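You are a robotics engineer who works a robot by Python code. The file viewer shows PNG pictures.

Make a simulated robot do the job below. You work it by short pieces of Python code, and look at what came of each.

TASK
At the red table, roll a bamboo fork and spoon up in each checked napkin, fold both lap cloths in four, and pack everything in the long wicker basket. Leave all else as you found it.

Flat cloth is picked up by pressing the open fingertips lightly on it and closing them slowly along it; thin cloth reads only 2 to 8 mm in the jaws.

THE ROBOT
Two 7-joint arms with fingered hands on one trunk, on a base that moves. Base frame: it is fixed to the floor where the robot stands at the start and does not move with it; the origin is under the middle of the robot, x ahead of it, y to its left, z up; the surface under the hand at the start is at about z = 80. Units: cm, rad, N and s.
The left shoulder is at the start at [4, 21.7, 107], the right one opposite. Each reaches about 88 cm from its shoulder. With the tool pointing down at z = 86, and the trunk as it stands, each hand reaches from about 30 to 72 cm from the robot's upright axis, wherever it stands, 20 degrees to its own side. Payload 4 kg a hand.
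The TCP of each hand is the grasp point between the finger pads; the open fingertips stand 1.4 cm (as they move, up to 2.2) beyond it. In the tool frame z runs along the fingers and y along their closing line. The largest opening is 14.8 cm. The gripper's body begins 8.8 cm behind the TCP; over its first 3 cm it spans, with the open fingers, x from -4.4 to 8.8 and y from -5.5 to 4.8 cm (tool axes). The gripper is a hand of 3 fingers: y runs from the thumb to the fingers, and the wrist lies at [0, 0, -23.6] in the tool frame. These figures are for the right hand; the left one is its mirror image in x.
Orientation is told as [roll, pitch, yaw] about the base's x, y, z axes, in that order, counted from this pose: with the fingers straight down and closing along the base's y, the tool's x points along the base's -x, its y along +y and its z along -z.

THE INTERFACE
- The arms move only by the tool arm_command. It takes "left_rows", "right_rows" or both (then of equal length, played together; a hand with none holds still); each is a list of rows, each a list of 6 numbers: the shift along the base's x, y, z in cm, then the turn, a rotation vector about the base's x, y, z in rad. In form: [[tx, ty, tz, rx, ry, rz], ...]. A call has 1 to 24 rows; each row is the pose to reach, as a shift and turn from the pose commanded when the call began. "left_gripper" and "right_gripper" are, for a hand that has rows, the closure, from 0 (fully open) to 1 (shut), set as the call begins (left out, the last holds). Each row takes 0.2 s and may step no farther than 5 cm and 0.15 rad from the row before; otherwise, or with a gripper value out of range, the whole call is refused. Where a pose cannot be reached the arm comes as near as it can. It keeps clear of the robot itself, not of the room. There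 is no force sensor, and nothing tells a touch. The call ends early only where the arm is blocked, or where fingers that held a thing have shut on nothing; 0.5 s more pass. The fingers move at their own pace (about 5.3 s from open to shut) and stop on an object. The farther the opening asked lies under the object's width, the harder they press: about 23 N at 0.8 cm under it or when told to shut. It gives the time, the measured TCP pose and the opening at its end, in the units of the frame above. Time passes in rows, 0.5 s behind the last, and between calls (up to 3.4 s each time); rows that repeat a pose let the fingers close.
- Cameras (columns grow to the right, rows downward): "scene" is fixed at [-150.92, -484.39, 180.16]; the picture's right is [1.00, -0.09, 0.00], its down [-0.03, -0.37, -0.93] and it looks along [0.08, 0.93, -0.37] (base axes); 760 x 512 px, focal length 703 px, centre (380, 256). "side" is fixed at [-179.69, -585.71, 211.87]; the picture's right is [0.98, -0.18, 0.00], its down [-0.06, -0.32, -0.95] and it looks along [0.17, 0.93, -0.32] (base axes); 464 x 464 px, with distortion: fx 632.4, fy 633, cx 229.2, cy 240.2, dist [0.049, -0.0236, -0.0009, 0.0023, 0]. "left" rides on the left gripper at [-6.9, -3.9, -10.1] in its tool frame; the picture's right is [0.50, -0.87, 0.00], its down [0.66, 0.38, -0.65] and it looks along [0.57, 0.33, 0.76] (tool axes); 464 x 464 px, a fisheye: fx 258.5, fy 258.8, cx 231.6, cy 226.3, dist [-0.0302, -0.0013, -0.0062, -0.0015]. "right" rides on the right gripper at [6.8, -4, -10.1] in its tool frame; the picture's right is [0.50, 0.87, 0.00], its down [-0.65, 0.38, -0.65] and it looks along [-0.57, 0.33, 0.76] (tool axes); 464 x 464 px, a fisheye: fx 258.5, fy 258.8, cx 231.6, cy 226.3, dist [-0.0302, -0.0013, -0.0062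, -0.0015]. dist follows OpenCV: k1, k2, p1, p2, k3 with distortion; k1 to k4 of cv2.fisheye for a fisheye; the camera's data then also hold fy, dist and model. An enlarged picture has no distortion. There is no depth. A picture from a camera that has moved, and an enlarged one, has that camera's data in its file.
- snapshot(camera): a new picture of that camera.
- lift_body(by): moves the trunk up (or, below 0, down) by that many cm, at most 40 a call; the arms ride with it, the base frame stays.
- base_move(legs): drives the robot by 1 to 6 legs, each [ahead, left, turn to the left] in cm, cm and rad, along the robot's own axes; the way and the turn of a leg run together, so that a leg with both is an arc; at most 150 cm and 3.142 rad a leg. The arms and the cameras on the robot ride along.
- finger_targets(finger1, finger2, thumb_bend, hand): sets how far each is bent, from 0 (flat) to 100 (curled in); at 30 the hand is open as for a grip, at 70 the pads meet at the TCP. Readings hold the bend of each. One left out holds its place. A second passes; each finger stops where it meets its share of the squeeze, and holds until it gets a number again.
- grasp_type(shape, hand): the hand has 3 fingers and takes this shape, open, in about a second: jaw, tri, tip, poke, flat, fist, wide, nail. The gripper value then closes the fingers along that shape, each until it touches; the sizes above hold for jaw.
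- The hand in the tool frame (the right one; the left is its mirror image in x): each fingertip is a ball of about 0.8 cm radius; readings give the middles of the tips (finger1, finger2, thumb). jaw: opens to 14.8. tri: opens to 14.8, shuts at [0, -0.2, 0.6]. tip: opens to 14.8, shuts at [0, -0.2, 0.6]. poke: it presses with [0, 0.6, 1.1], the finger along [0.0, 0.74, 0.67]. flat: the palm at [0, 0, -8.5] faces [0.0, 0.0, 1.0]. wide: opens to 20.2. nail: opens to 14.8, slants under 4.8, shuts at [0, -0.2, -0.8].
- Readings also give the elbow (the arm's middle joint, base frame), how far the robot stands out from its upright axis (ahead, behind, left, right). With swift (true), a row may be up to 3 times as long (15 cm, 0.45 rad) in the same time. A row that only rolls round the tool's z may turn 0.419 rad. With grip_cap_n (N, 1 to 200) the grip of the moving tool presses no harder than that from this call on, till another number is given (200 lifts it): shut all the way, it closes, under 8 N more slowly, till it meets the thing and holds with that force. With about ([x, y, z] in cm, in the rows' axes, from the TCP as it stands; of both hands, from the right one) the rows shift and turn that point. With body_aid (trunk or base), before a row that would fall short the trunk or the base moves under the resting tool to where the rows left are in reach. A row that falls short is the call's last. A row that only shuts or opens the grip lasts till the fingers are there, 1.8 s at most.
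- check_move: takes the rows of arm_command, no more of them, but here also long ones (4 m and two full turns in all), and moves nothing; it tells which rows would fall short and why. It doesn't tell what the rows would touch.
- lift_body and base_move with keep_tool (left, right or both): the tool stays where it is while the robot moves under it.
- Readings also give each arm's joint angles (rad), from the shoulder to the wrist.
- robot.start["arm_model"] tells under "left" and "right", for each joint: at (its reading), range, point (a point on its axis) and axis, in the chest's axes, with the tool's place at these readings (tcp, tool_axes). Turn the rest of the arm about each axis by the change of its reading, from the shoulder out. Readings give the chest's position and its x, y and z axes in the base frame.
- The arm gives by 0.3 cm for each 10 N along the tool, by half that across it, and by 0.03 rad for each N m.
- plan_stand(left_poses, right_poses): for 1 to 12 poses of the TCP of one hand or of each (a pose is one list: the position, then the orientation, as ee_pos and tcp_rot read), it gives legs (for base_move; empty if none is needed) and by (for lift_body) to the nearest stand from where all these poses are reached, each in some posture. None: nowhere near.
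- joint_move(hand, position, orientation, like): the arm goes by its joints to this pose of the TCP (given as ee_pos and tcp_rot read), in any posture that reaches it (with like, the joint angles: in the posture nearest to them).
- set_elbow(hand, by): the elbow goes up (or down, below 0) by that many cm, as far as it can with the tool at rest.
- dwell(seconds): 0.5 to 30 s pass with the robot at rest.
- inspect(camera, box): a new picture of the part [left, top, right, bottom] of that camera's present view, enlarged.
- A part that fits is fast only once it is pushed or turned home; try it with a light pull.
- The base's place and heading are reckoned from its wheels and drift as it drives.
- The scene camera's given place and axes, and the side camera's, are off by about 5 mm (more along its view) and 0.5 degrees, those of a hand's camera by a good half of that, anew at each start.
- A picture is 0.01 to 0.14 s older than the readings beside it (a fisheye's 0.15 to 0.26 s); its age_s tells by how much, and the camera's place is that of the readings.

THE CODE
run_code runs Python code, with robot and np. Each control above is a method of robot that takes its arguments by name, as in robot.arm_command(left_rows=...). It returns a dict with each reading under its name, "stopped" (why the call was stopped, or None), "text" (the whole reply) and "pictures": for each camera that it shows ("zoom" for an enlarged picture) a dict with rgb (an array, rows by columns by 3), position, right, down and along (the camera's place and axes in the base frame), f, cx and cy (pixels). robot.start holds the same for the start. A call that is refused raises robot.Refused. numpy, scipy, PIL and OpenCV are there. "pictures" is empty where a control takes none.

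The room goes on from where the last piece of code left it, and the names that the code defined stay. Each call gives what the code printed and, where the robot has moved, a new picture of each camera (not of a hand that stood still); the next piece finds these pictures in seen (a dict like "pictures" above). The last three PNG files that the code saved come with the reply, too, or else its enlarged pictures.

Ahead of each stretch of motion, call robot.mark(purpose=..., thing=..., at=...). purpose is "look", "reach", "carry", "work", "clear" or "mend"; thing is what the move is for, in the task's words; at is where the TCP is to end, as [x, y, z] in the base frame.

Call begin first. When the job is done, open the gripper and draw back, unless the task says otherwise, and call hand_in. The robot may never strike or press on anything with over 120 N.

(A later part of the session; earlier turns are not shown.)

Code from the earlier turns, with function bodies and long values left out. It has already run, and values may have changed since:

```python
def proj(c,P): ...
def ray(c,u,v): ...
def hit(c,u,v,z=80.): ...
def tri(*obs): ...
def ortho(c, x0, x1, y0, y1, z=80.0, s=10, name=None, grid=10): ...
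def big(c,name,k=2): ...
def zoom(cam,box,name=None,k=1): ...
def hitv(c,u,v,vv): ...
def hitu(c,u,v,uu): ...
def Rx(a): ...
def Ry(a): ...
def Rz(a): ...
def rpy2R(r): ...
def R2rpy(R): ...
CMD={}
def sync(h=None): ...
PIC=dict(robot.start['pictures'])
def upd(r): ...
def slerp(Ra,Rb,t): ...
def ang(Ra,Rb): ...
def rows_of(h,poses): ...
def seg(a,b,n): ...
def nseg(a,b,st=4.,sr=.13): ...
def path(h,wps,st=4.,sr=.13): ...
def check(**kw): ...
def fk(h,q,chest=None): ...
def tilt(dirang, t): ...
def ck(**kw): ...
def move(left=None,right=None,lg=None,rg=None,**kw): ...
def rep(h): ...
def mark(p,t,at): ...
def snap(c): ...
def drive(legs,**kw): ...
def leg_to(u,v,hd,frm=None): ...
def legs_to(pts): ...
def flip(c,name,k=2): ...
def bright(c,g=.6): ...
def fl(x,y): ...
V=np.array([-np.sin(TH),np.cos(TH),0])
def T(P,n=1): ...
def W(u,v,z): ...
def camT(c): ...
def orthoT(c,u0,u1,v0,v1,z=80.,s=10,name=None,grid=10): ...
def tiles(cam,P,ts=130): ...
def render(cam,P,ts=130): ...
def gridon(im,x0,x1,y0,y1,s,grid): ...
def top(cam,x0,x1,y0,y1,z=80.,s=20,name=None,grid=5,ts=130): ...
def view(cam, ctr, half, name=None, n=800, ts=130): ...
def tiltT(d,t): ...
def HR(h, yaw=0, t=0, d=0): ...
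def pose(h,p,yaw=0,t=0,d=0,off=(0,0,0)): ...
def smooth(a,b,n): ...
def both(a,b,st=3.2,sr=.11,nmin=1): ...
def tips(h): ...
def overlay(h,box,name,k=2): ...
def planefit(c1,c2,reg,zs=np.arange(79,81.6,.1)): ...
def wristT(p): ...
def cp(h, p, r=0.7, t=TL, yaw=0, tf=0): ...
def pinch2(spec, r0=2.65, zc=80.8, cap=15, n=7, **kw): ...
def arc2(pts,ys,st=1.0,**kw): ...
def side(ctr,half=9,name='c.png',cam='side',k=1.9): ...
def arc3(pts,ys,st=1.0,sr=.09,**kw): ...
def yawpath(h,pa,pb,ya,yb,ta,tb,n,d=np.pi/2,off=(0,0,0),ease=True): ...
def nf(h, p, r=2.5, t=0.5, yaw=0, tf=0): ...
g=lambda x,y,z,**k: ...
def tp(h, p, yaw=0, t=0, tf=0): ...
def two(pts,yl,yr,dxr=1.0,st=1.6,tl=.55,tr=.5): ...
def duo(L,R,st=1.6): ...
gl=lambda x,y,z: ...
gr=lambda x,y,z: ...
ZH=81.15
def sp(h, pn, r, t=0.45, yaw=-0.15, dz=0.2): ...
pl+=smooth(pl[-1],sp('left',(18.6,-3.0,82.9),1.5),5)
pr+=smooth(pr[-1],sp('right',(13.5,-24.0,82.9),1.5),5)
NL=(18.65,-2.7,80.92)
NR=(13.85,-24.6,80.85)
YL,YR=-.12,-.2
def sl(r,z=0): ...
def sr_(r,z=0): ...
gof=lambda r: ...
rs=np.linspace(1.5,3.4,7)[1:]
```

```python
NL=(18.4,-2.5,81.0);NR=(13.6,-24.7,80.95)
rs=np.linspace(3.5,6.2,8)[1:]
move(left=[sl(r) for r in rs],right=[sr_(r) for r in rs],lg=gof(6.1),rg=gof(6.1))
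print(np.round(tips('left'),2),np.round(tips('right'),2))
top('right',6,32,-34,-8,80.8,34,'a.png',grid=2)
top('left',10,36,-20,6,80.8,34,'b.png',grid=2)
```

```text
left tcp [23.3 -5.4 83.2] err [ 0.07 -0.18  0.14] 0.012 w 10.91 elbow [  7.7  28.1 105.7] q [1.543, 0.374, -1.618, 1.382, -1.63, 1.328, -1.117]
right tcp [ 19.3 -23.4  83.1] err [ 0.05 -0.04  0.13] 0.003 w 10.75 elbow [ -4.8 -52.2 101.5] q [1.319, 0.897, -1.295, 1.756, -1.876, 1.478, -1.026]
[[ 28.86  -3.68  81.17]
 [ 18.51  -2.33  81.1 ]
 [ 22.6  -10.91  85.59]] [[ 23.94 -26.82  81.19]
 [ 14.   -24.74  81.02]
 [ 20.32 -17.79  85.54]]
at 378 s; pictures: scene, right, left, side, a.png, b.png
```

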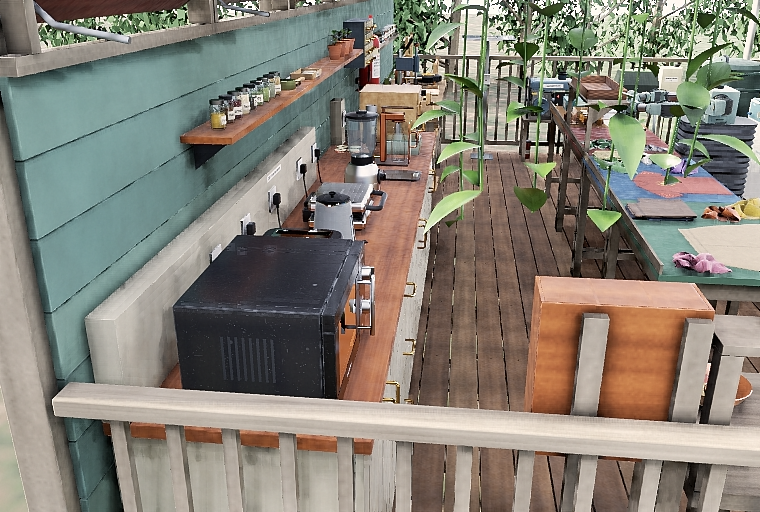

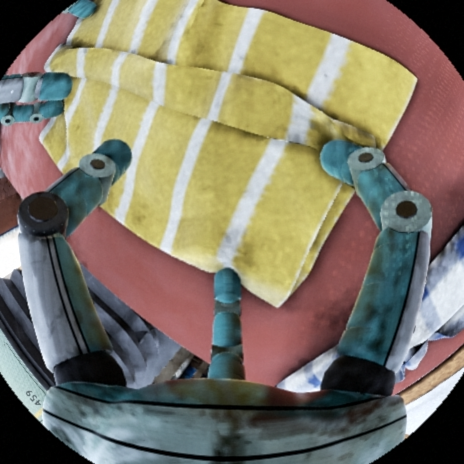

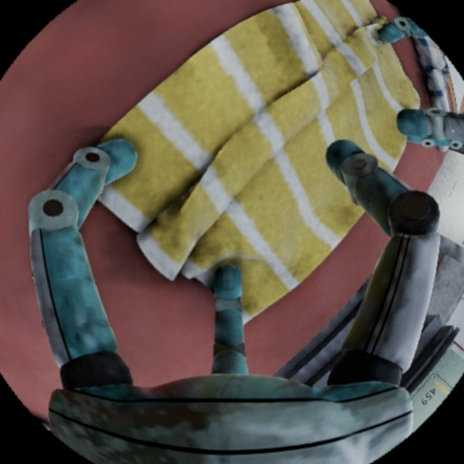

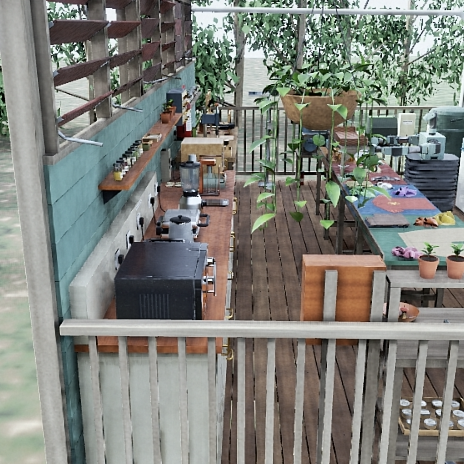

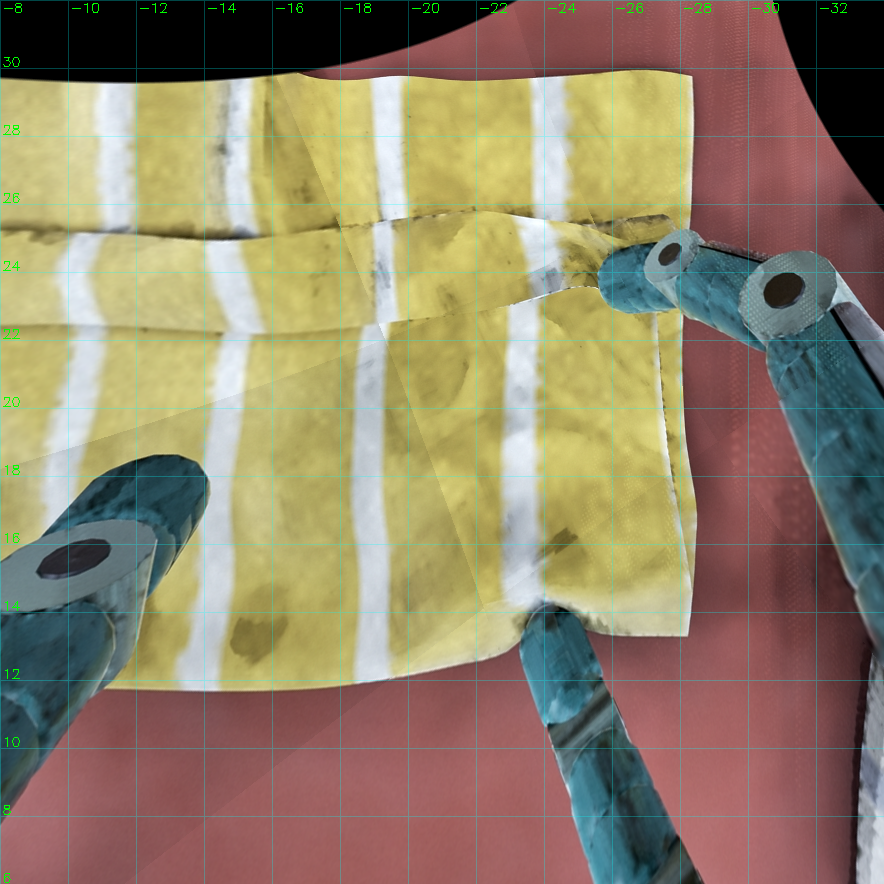

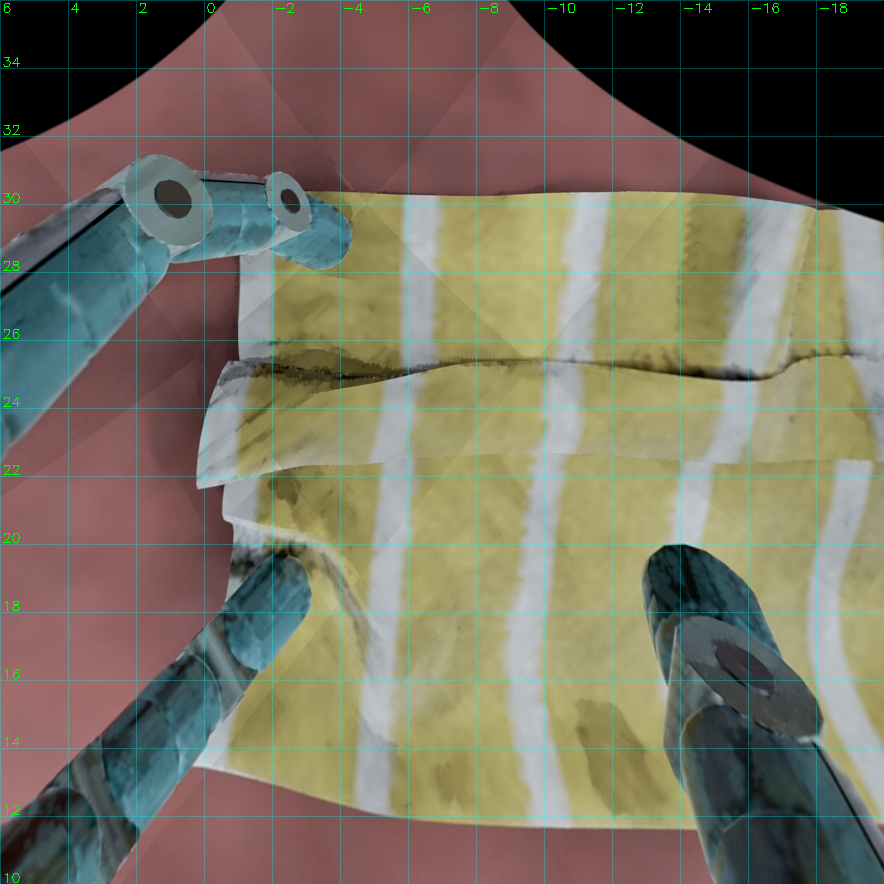

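```python
side((22,-2,81),7,'a.png')
VR=view('right',(23,-5,81),7,'b.png')
VL=view('left',(22.5,-1.5,81),4.5,'c.png')
for h in ('left','right'): print(np.round(T(np.array(PIC[h]['position'])),1))
```

```text
[30.3 -4.8 94. ]
[ 25.5 -25.9  94. ]
at 378 s; pictures: a.png, b.png, c.png
```

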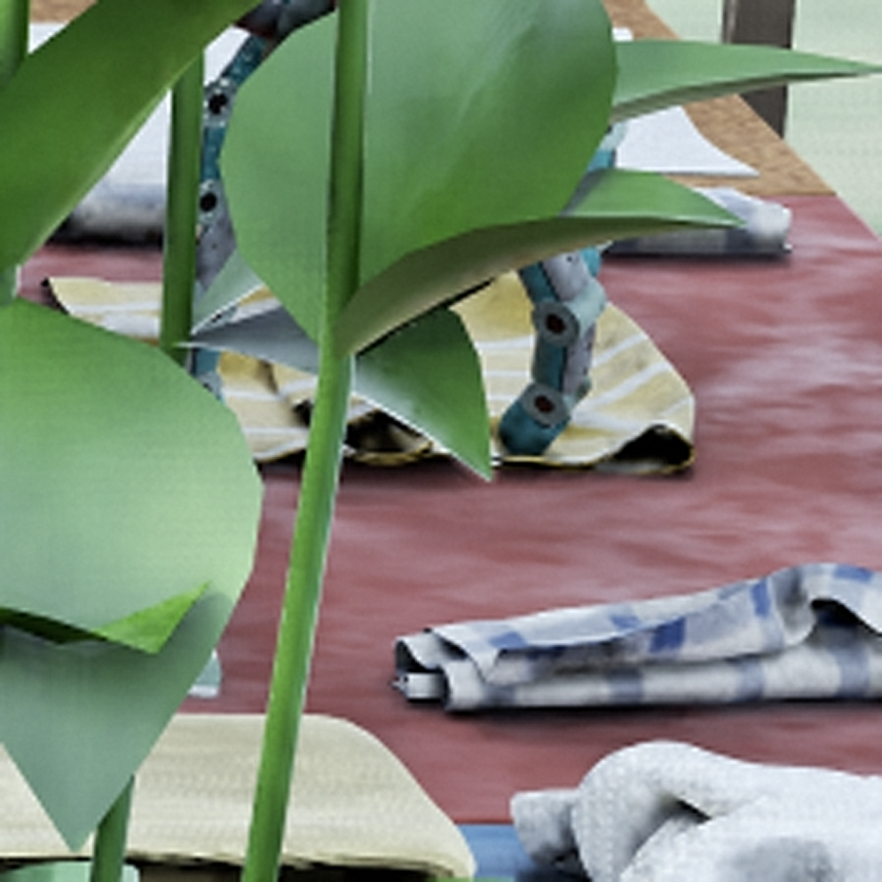

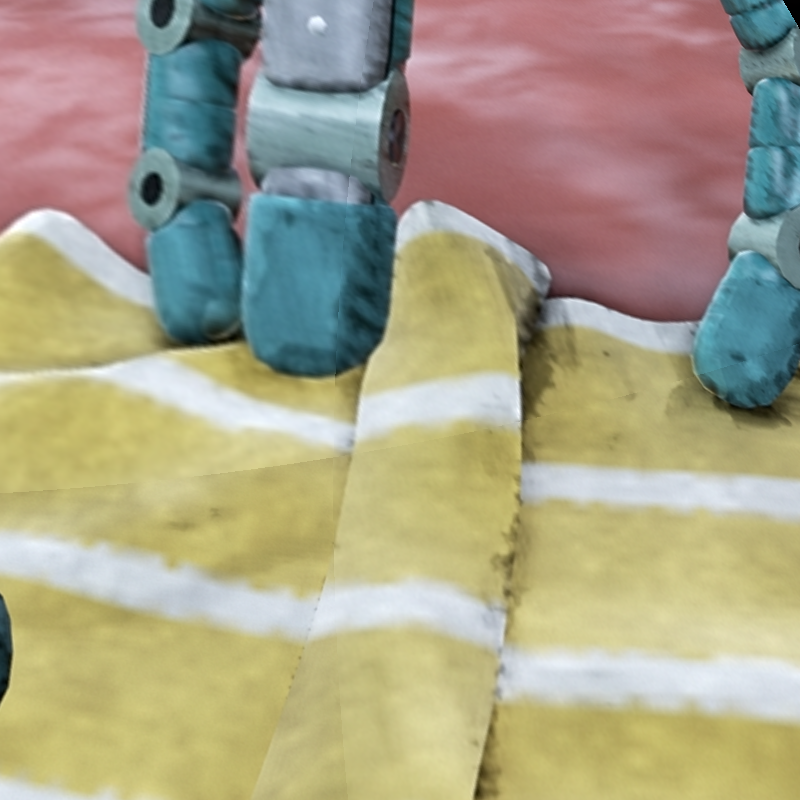

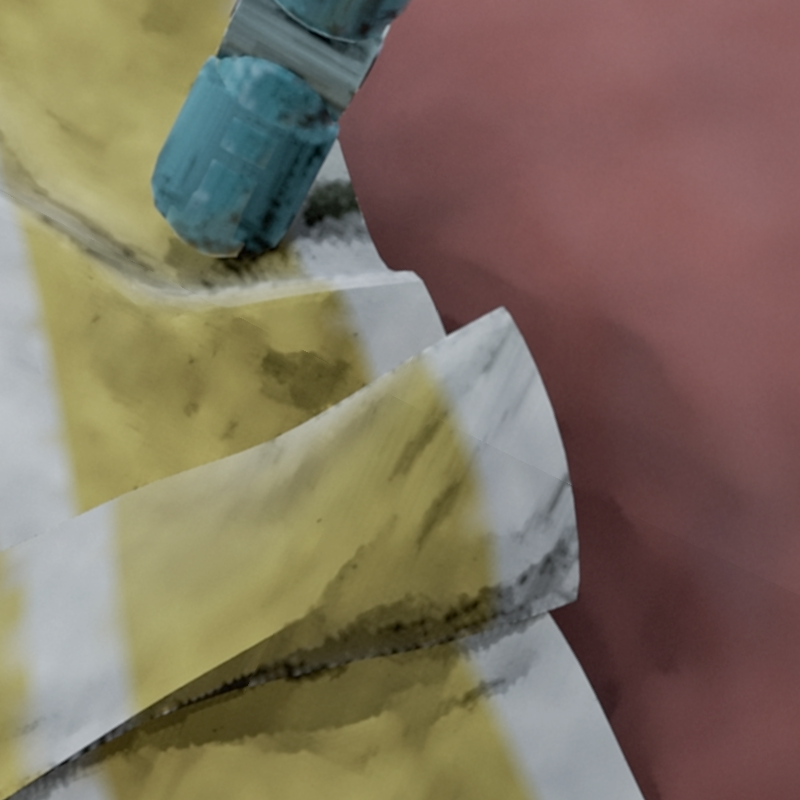

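```python
for a,b in [((420,202),(505,308)),((400,232),(425,358)),((357,432),(118,500)),((548,280),(578,598))]:
    P_,e=tri((VR,*a),(VL,*b));print(np.round(T(P_),2),e)
```

```text
[22.9 -0.5 82.8] [0.04 0.04]
[22.7 -1.3 82.4] [0.2 0.2]
[22.1 -4.8 80.2] [0.08 0.08]
[25.5 -0.8 81.4] [0.08 0.08]
at 378 s; pictures: none, as the robot has not moved
```

```python
a=CMD['left']
pl=seg(a,(a[0]+V*2.2,a[1]),4)
pl+=seg(pl[-1],(pl[-1][0]+[0,0,2.2],a[1]),2)
move(left=pl)
print(np.round(tips('left'),2))
top('left',10,36,-18,8,80.8,34,'b.png',grid=2)
VR=view('right',(23,-3,81),7,'a.png')
VL=view('left',(22.5,0.5,81),4.5,'c.png')
```

```text
left tcp [23.4 -3.2 85.2] err [ 0.03 -0.12 -0.08] 0.003 w 10.69 elbow [  7.1  30.1 106.9] q [1.574, 0.431, -1.607, 1.422, -1.616, 1.354, -1.14]
[[28.93 -1.54 83.2 ]
 [18.54 -0.16 83.12]
 [22.62 -8.74 87.6 ]]
at 379 s; pictures: scene, left, side, b.png, a.png, c.png
```

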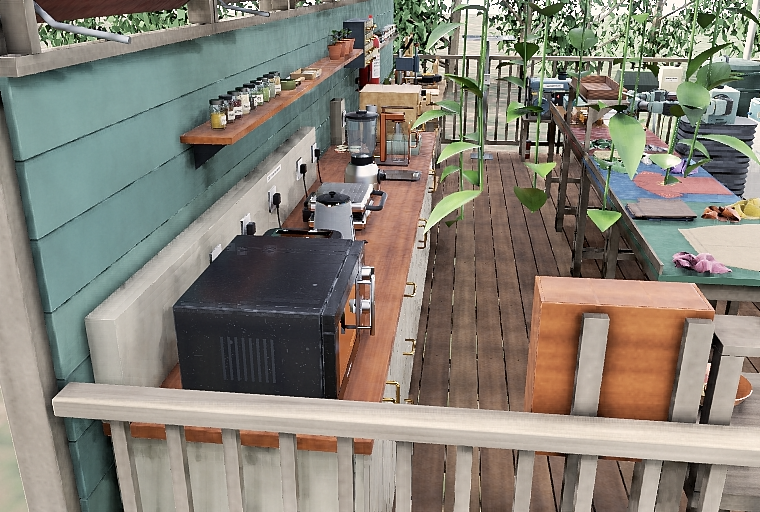

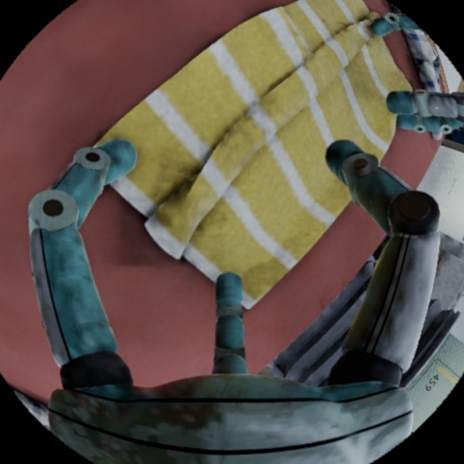

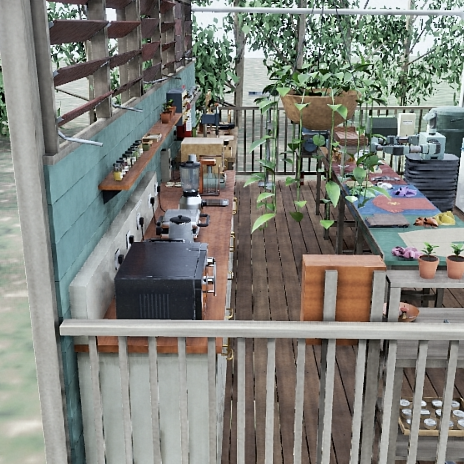

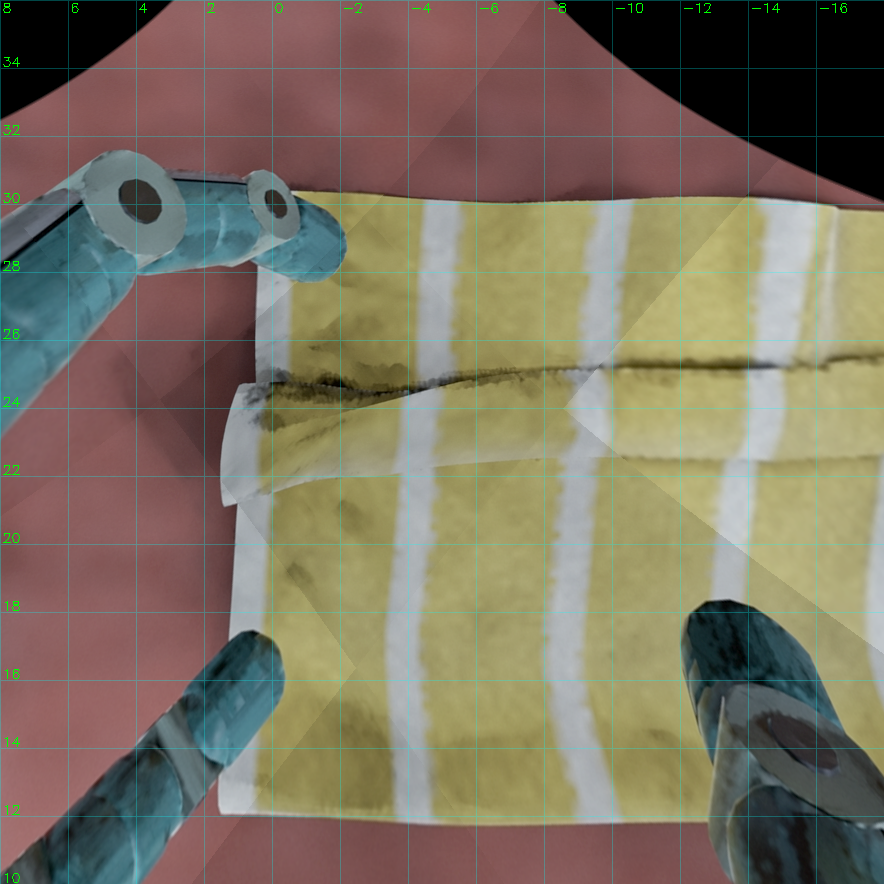

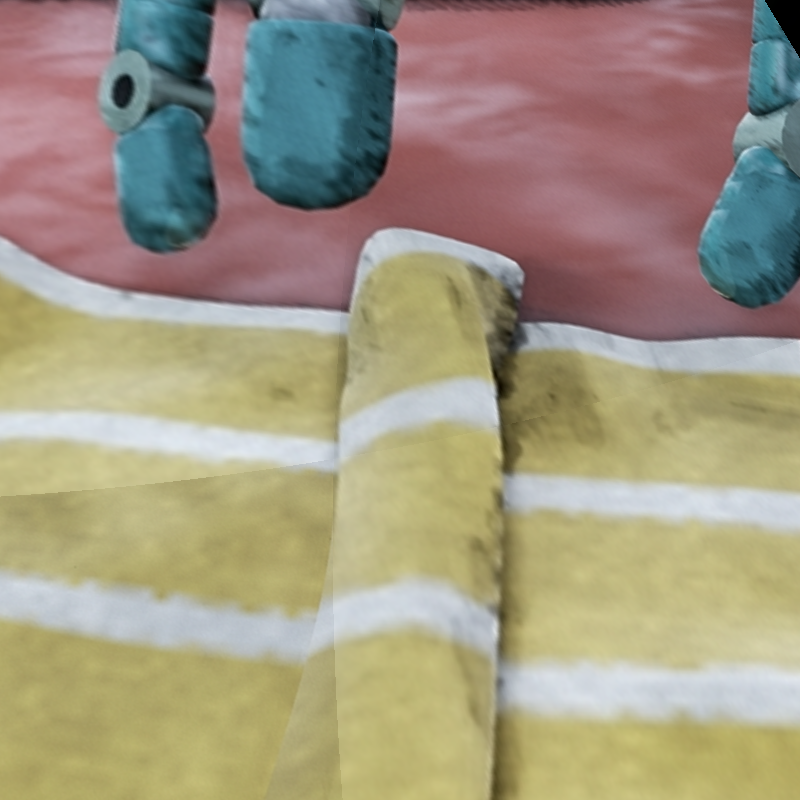

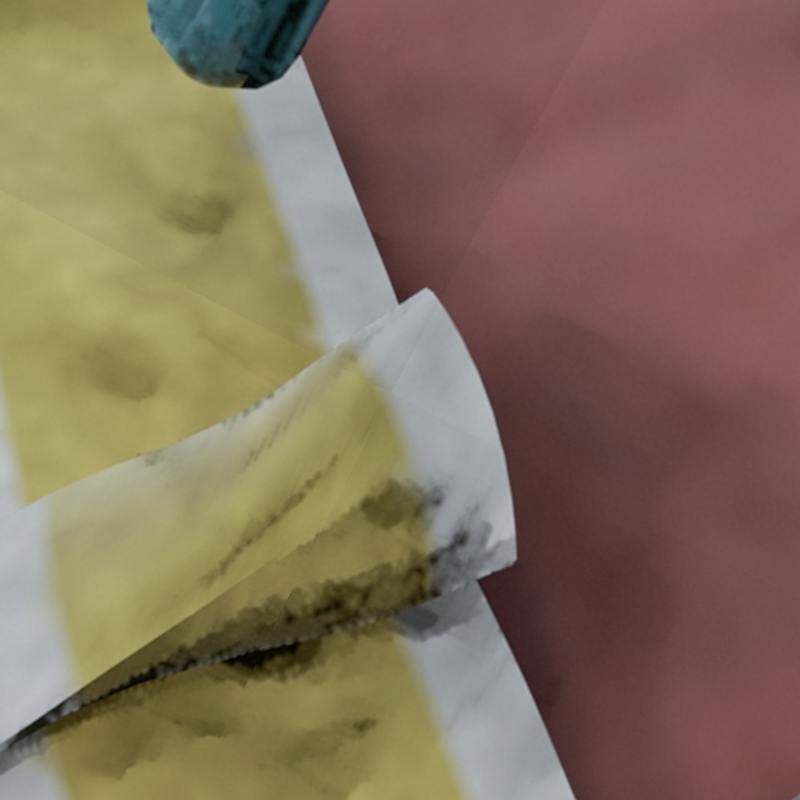

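```python
P_,e=tri((VR,378,232),(VL,428,290));print(np.round(T(P_),2),e)
gp=lambda x,y,z,r=3.2: nf('left',(x,y,z),r,.4,-.05,.38)
pl=smooth(CMD['left'],gp(19.3,1.6,83.2,6.1),3)+[gp(19.6,1.6,83.2-.4*i,6.1-.58*i) for i in range(1,6)]
print([np.round(T(p[0]+p[1]@np.array([-3*.866,1.5,.6])),1) for p in pl[-2:]])
mark('mend','yellow lap cloth',W(26,-4,81.3))
move(left=pl,lg=gof(3.2))
print(np.round(tips('left'),2))
pl=path('left',[(*gp(22.6,1.2,81.22),1.0),(*gp(24.2,.4,81.25),.8),(*gp(25.5,-1,81.3),.8),(*gp(25.9,-3.5,81.3),.8)])
move(left=pl)
print(np.round(tips('left'),2))
top('left',10,36,-18,8,80.8,34,'b.png',grid=2)
VR=view('right',(24,-6,81),8,'a.png')
```

```text
[22.1  1.  82.5] [0. 0.]
[array([25. ,  1. , 83.9]), array([24.6,  1.3, 83.2])]
Traceback (most recent call last):
  File "code119", line 6, in <module>
    move(left=pl,lg=gof(3.2))
    ~~~~^^^^^^^^^^^^^^^^^^^^^
  File "code10", line 12, in move
    r=upd(robot.arm_command(**a,**kw))
          ~~~~~~~~~~~~~~~~~^^^^^^^^^^
Refused: row 2 steps farther than a row can; nothing moved
at 379 s; pictures: scene, side
```

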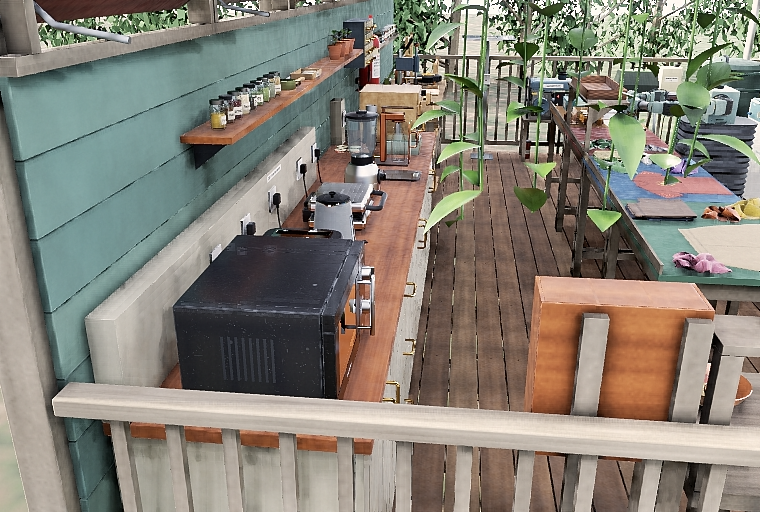

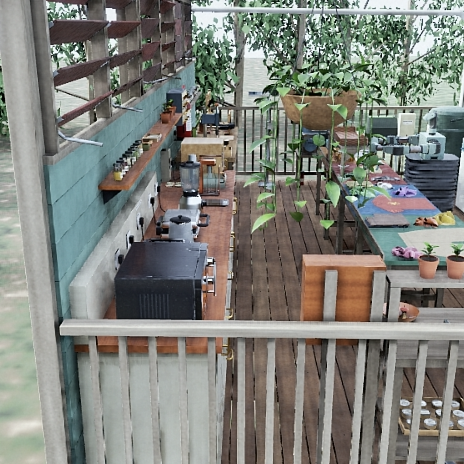

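```python
gp=lambda x,y,z,r=4.0: nf('left',(x,y,z),r,.4,-.05,.38)
pl=smooth(CMD['left'],gp(19.4,1.6,82.2),7)
move(left=pl,lg=gof(4.0))
print(np.round(tips('left'),2))
pl=path('left',[(*gp(20.6,1.6,81.25),.8),(*gp(22.6,1.3,81.22),1.0),(*gp(24.2,.5,81.25),.8),(*gp(25.5,-1,81.3),.8),(*gp(25.9,-3.5,81.3),.8)])
move(left=pl)
print(np.round(tips('left'),2))
top('left',10,36,-18,8,80.8,34,'b.png',grid=2)
VR=view('right',(24,-6,81),8,'a.png')
```

```text
left tcp [22.   0.  84.6] err [-0.04 -0.16 -0.09] 0.006 w 6.37 elbow [  4.8  35.6 108.4] q [1.625, 0.592, -1.717, 1.899, -2.133, 1.127, -0.583]
[[25.85  1.51 84.67]
 [19.52  1.78 82.11]
 [21.47 -3.91 85.52]]
left tcp [28.5 -5.1 83.7] err [ 0.03 -0.16 -0.08] 0.009 w 6.37 elbow [  7.5  28.8 107.3] q [1.59, 0.394, -1.698, 1.553, -2.025, 1.098, -0.749]
[[32.28 -3.59 83.78]
 [25.95 -3.32 81.23]
 [27.91 -9.02 84.62]]
at 385 s; pictures: scene, left, side, b.png, a.png
```

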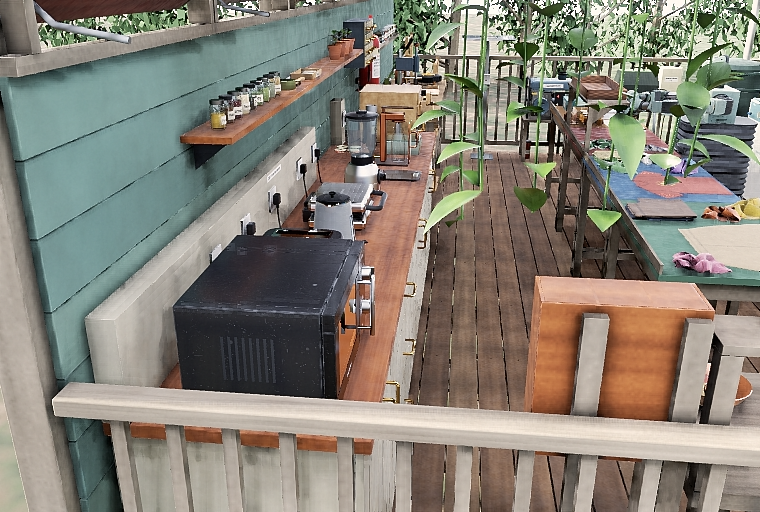

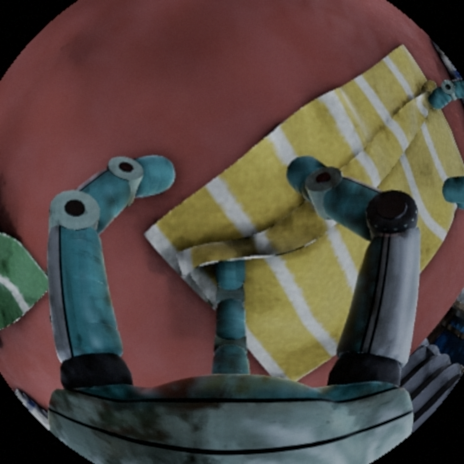

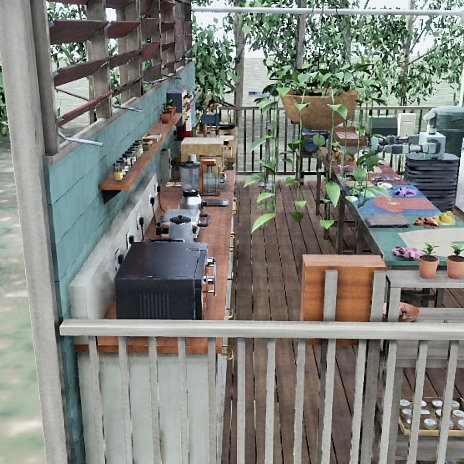

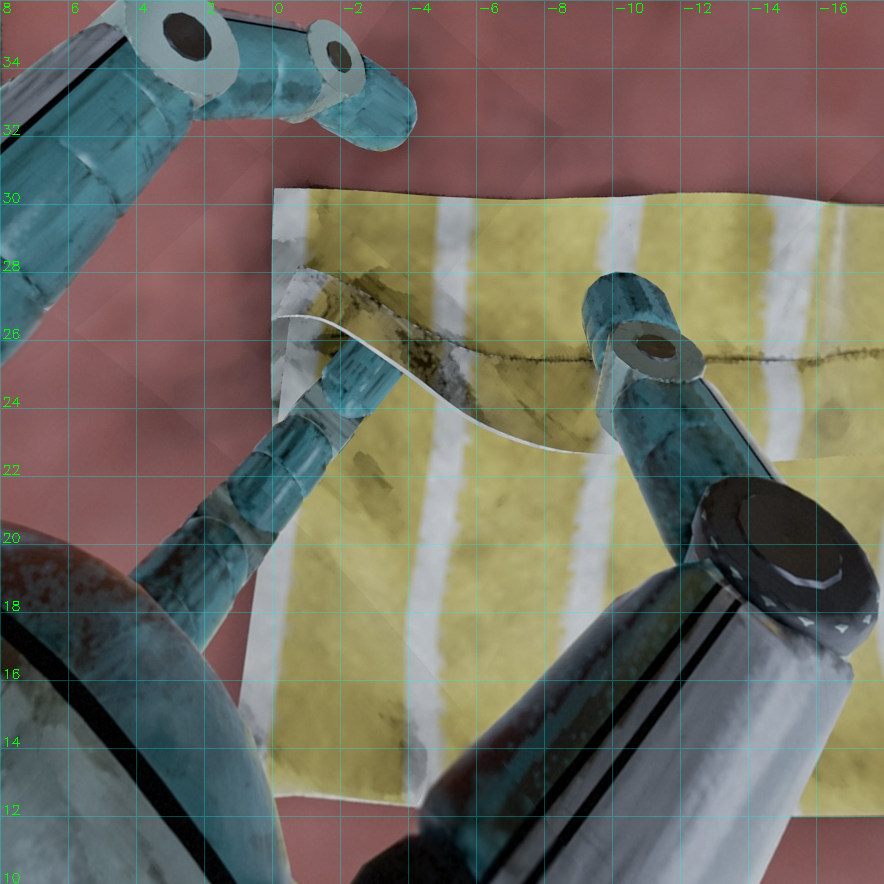

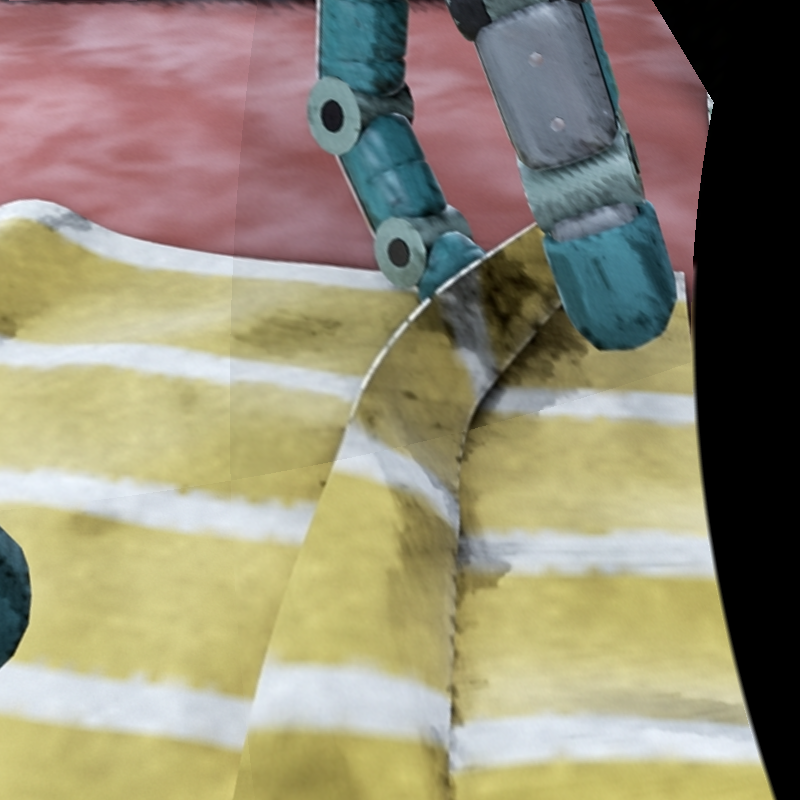

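```python
pl=path('left',[(*gp(27.3,-4.5,81.28),.8),(*gp(27.5,-9,81.28),1.0),(*gp(27.3,-15,81.28),1.0)])
mark('mend','yellow lap cloth',W(27.3,-15,81.3))
move(left=pl)
print(np.round(tips('left'),2))
top('left',10,36,-26,6,80.8,30,'b.png',grid=2)
VR=view('right',(25,-13,81),9,'a.png')
```

```text
left tcp [ 29.9 -16.6  83.8] err [-0.02 -0.09 -0.04] 0.009 w 6.37 elbow [  9.   17.4 107. ] q [1.578, 0.077, -1.686, 1.241, -2.005, 1.114, -0.752]
[[ 33.74 -15.16  83.8 ]
 [ 27.41 -14.88  81.25]
 [ 29.37 -20.58  84.64]]
at 388 s; pictures: scene, left, side, b.png, a.png
```

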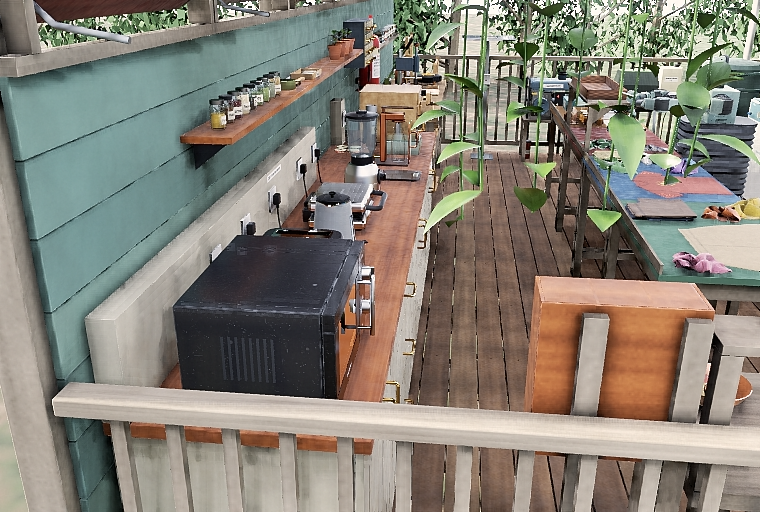

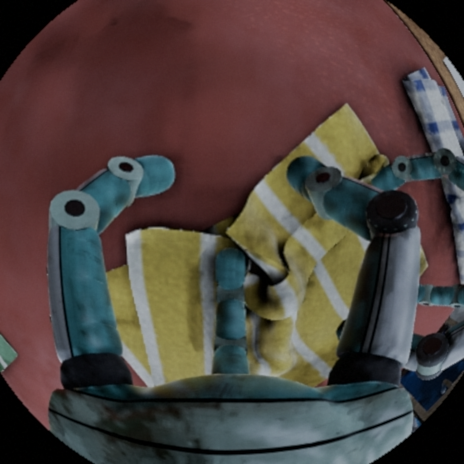

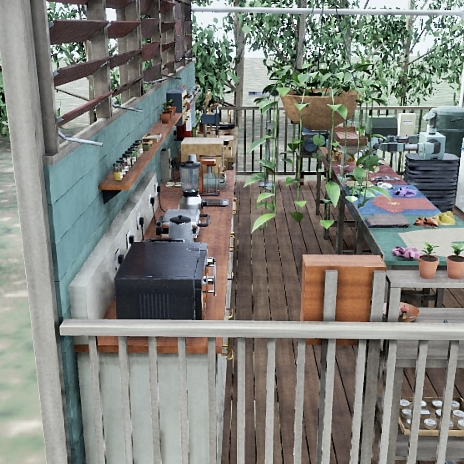

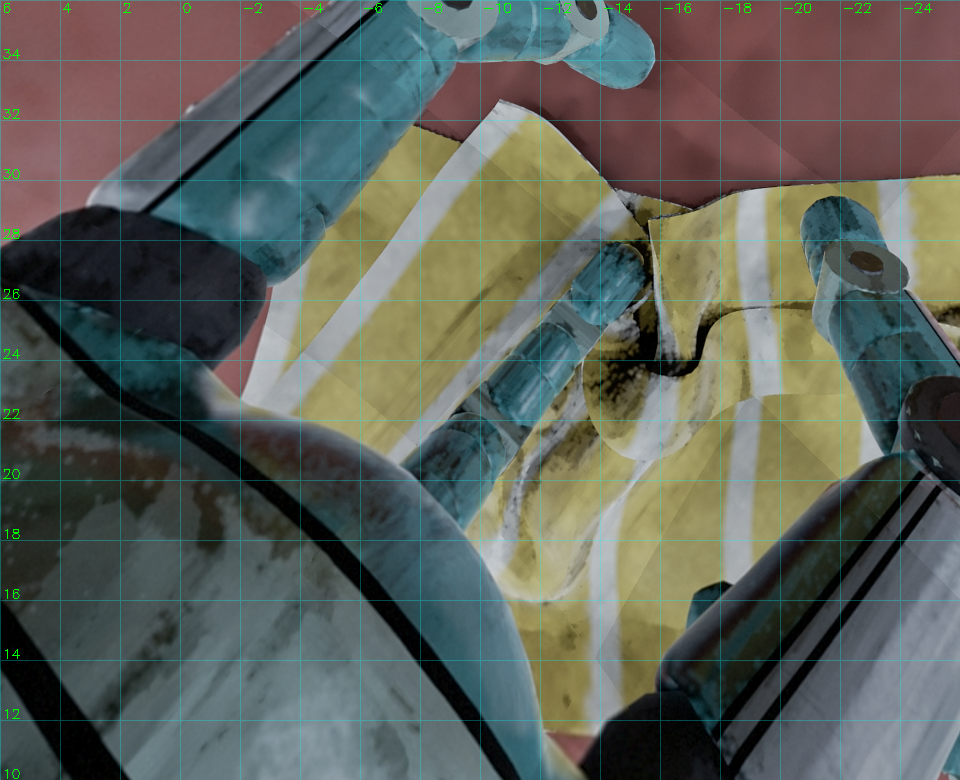

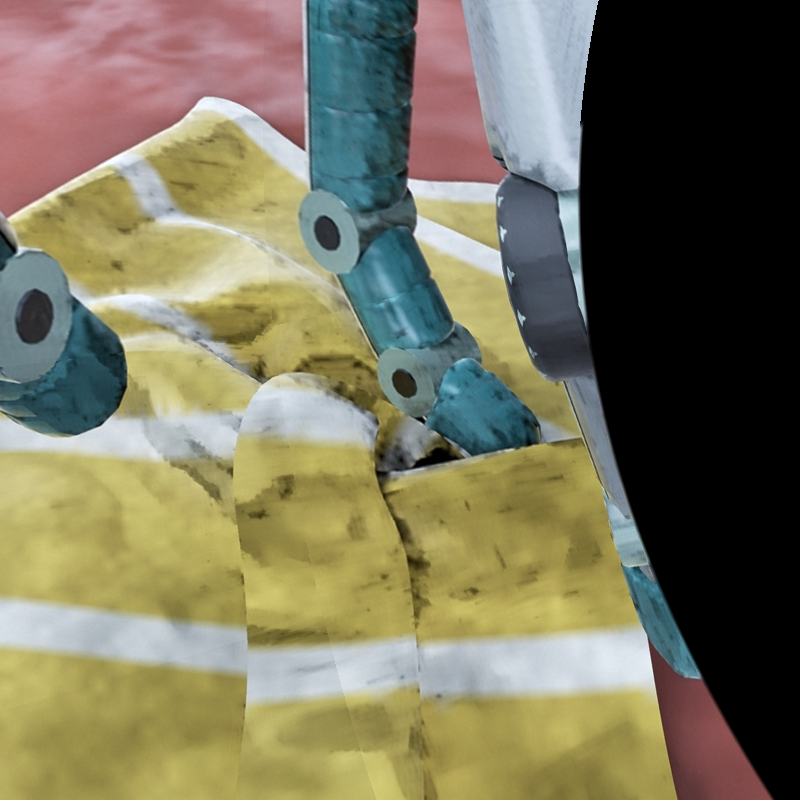

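```python
pl=path('left',[(*gp(27.4,-12,81.15),1.0),(*gp(27.2,-8,81.1),1.0),(*gp(26.6,-4.6,81.1),1.0)])
mark('mend','yellow lap cloth',W(26.6,-4.6,81.2))
move(left=pl)
print(np.round(tips('left'),2))
top('left',10,36,-26,6,80.8,30,'b.png',grid=2)
VR=view('right',(25,-10,81),9,'a.png')
```

```text
left tcp [29.2 -6.2 83.6] err [ 0.03 -0.12 -0.05] 0.006 w 6.37 elbow [  7.9  27.5 107.2] q [1.585, 0.356, -1.698, 1.503, -2.012, 1.093, -0.764]
[[ 32.99  -4.74  83.61]
 [ 26.66  -4.47  81.05]
 [ 28.61 -10.16  84.46]]
at 391 s; pictures: scene, left, side, b.png, a.png
```

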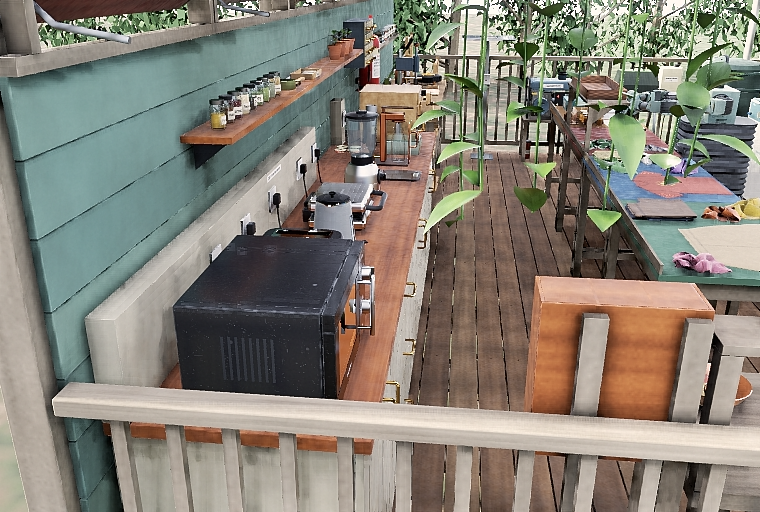

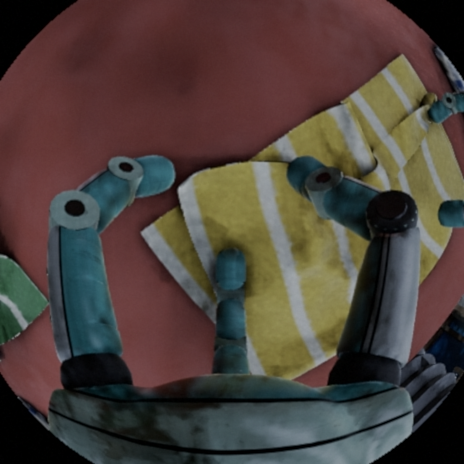

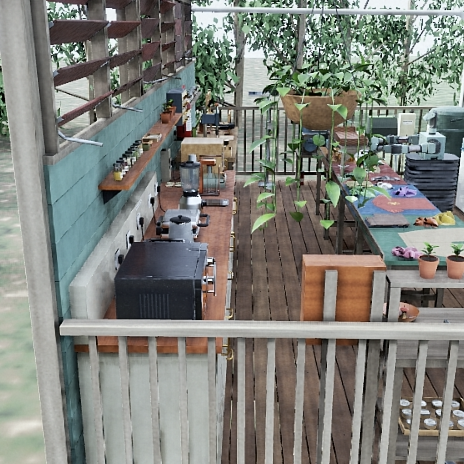

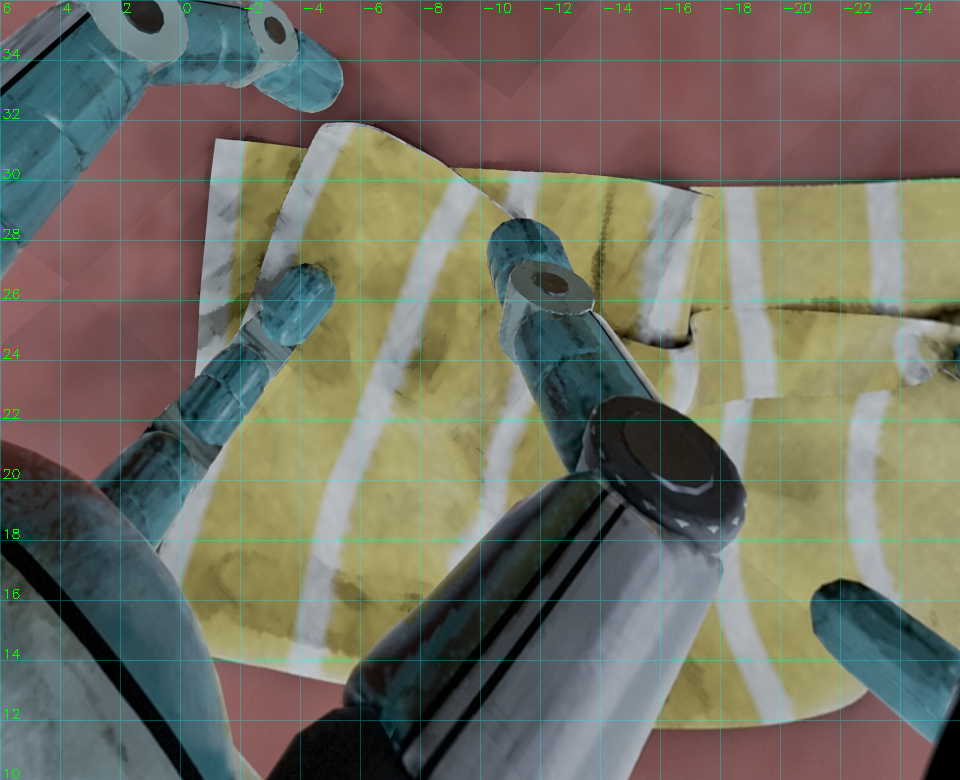

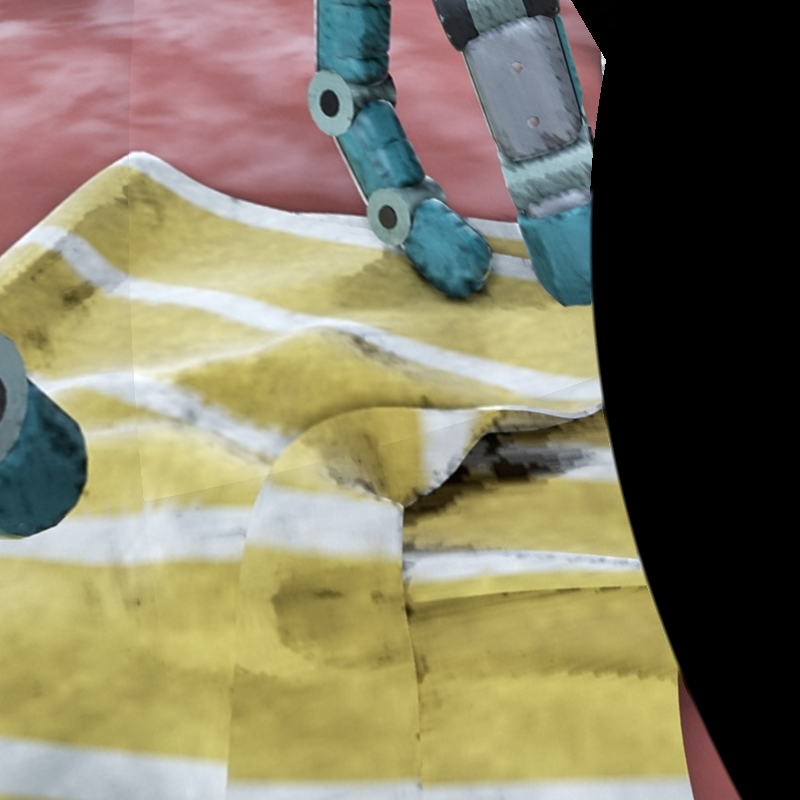

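```python
gq=lambda x,y,z,s: nf('left',(x,y,z),4.0,.4+.25*s,-.05,.38-.1*s)
pl=[gq(26.6-.7*s,-4.6+2.9*s,81.1-.1*s,s) for s in np.arange(1,6)/5]
move(left=pl)
print(np.round(tips('left'),2))
top('left',10,36,-26,6,80.8,30,'b.png',grid=2)
VR=view('right',(25,-14,81),8,'a.png')
VL=view('left',(25,-14,81),8,'c.png')
```

```text
left tcp [28.7 -2.9 83.5] err [-0.03 -0.12 -0.04] 0.003 w 6.29 elbow [  5.9  32.8 103. ] q [1.447, 0.51, -1.536, 1.452, -1.688, 1.018, -1.124]
[[32.58 -1.85 82.86]
 [25.9  -1.73 81.2 ]
 [27.97 -6.5  85.39]]
at 393 s; pictures: scene, left, side, b.png, a.png, c.png
```

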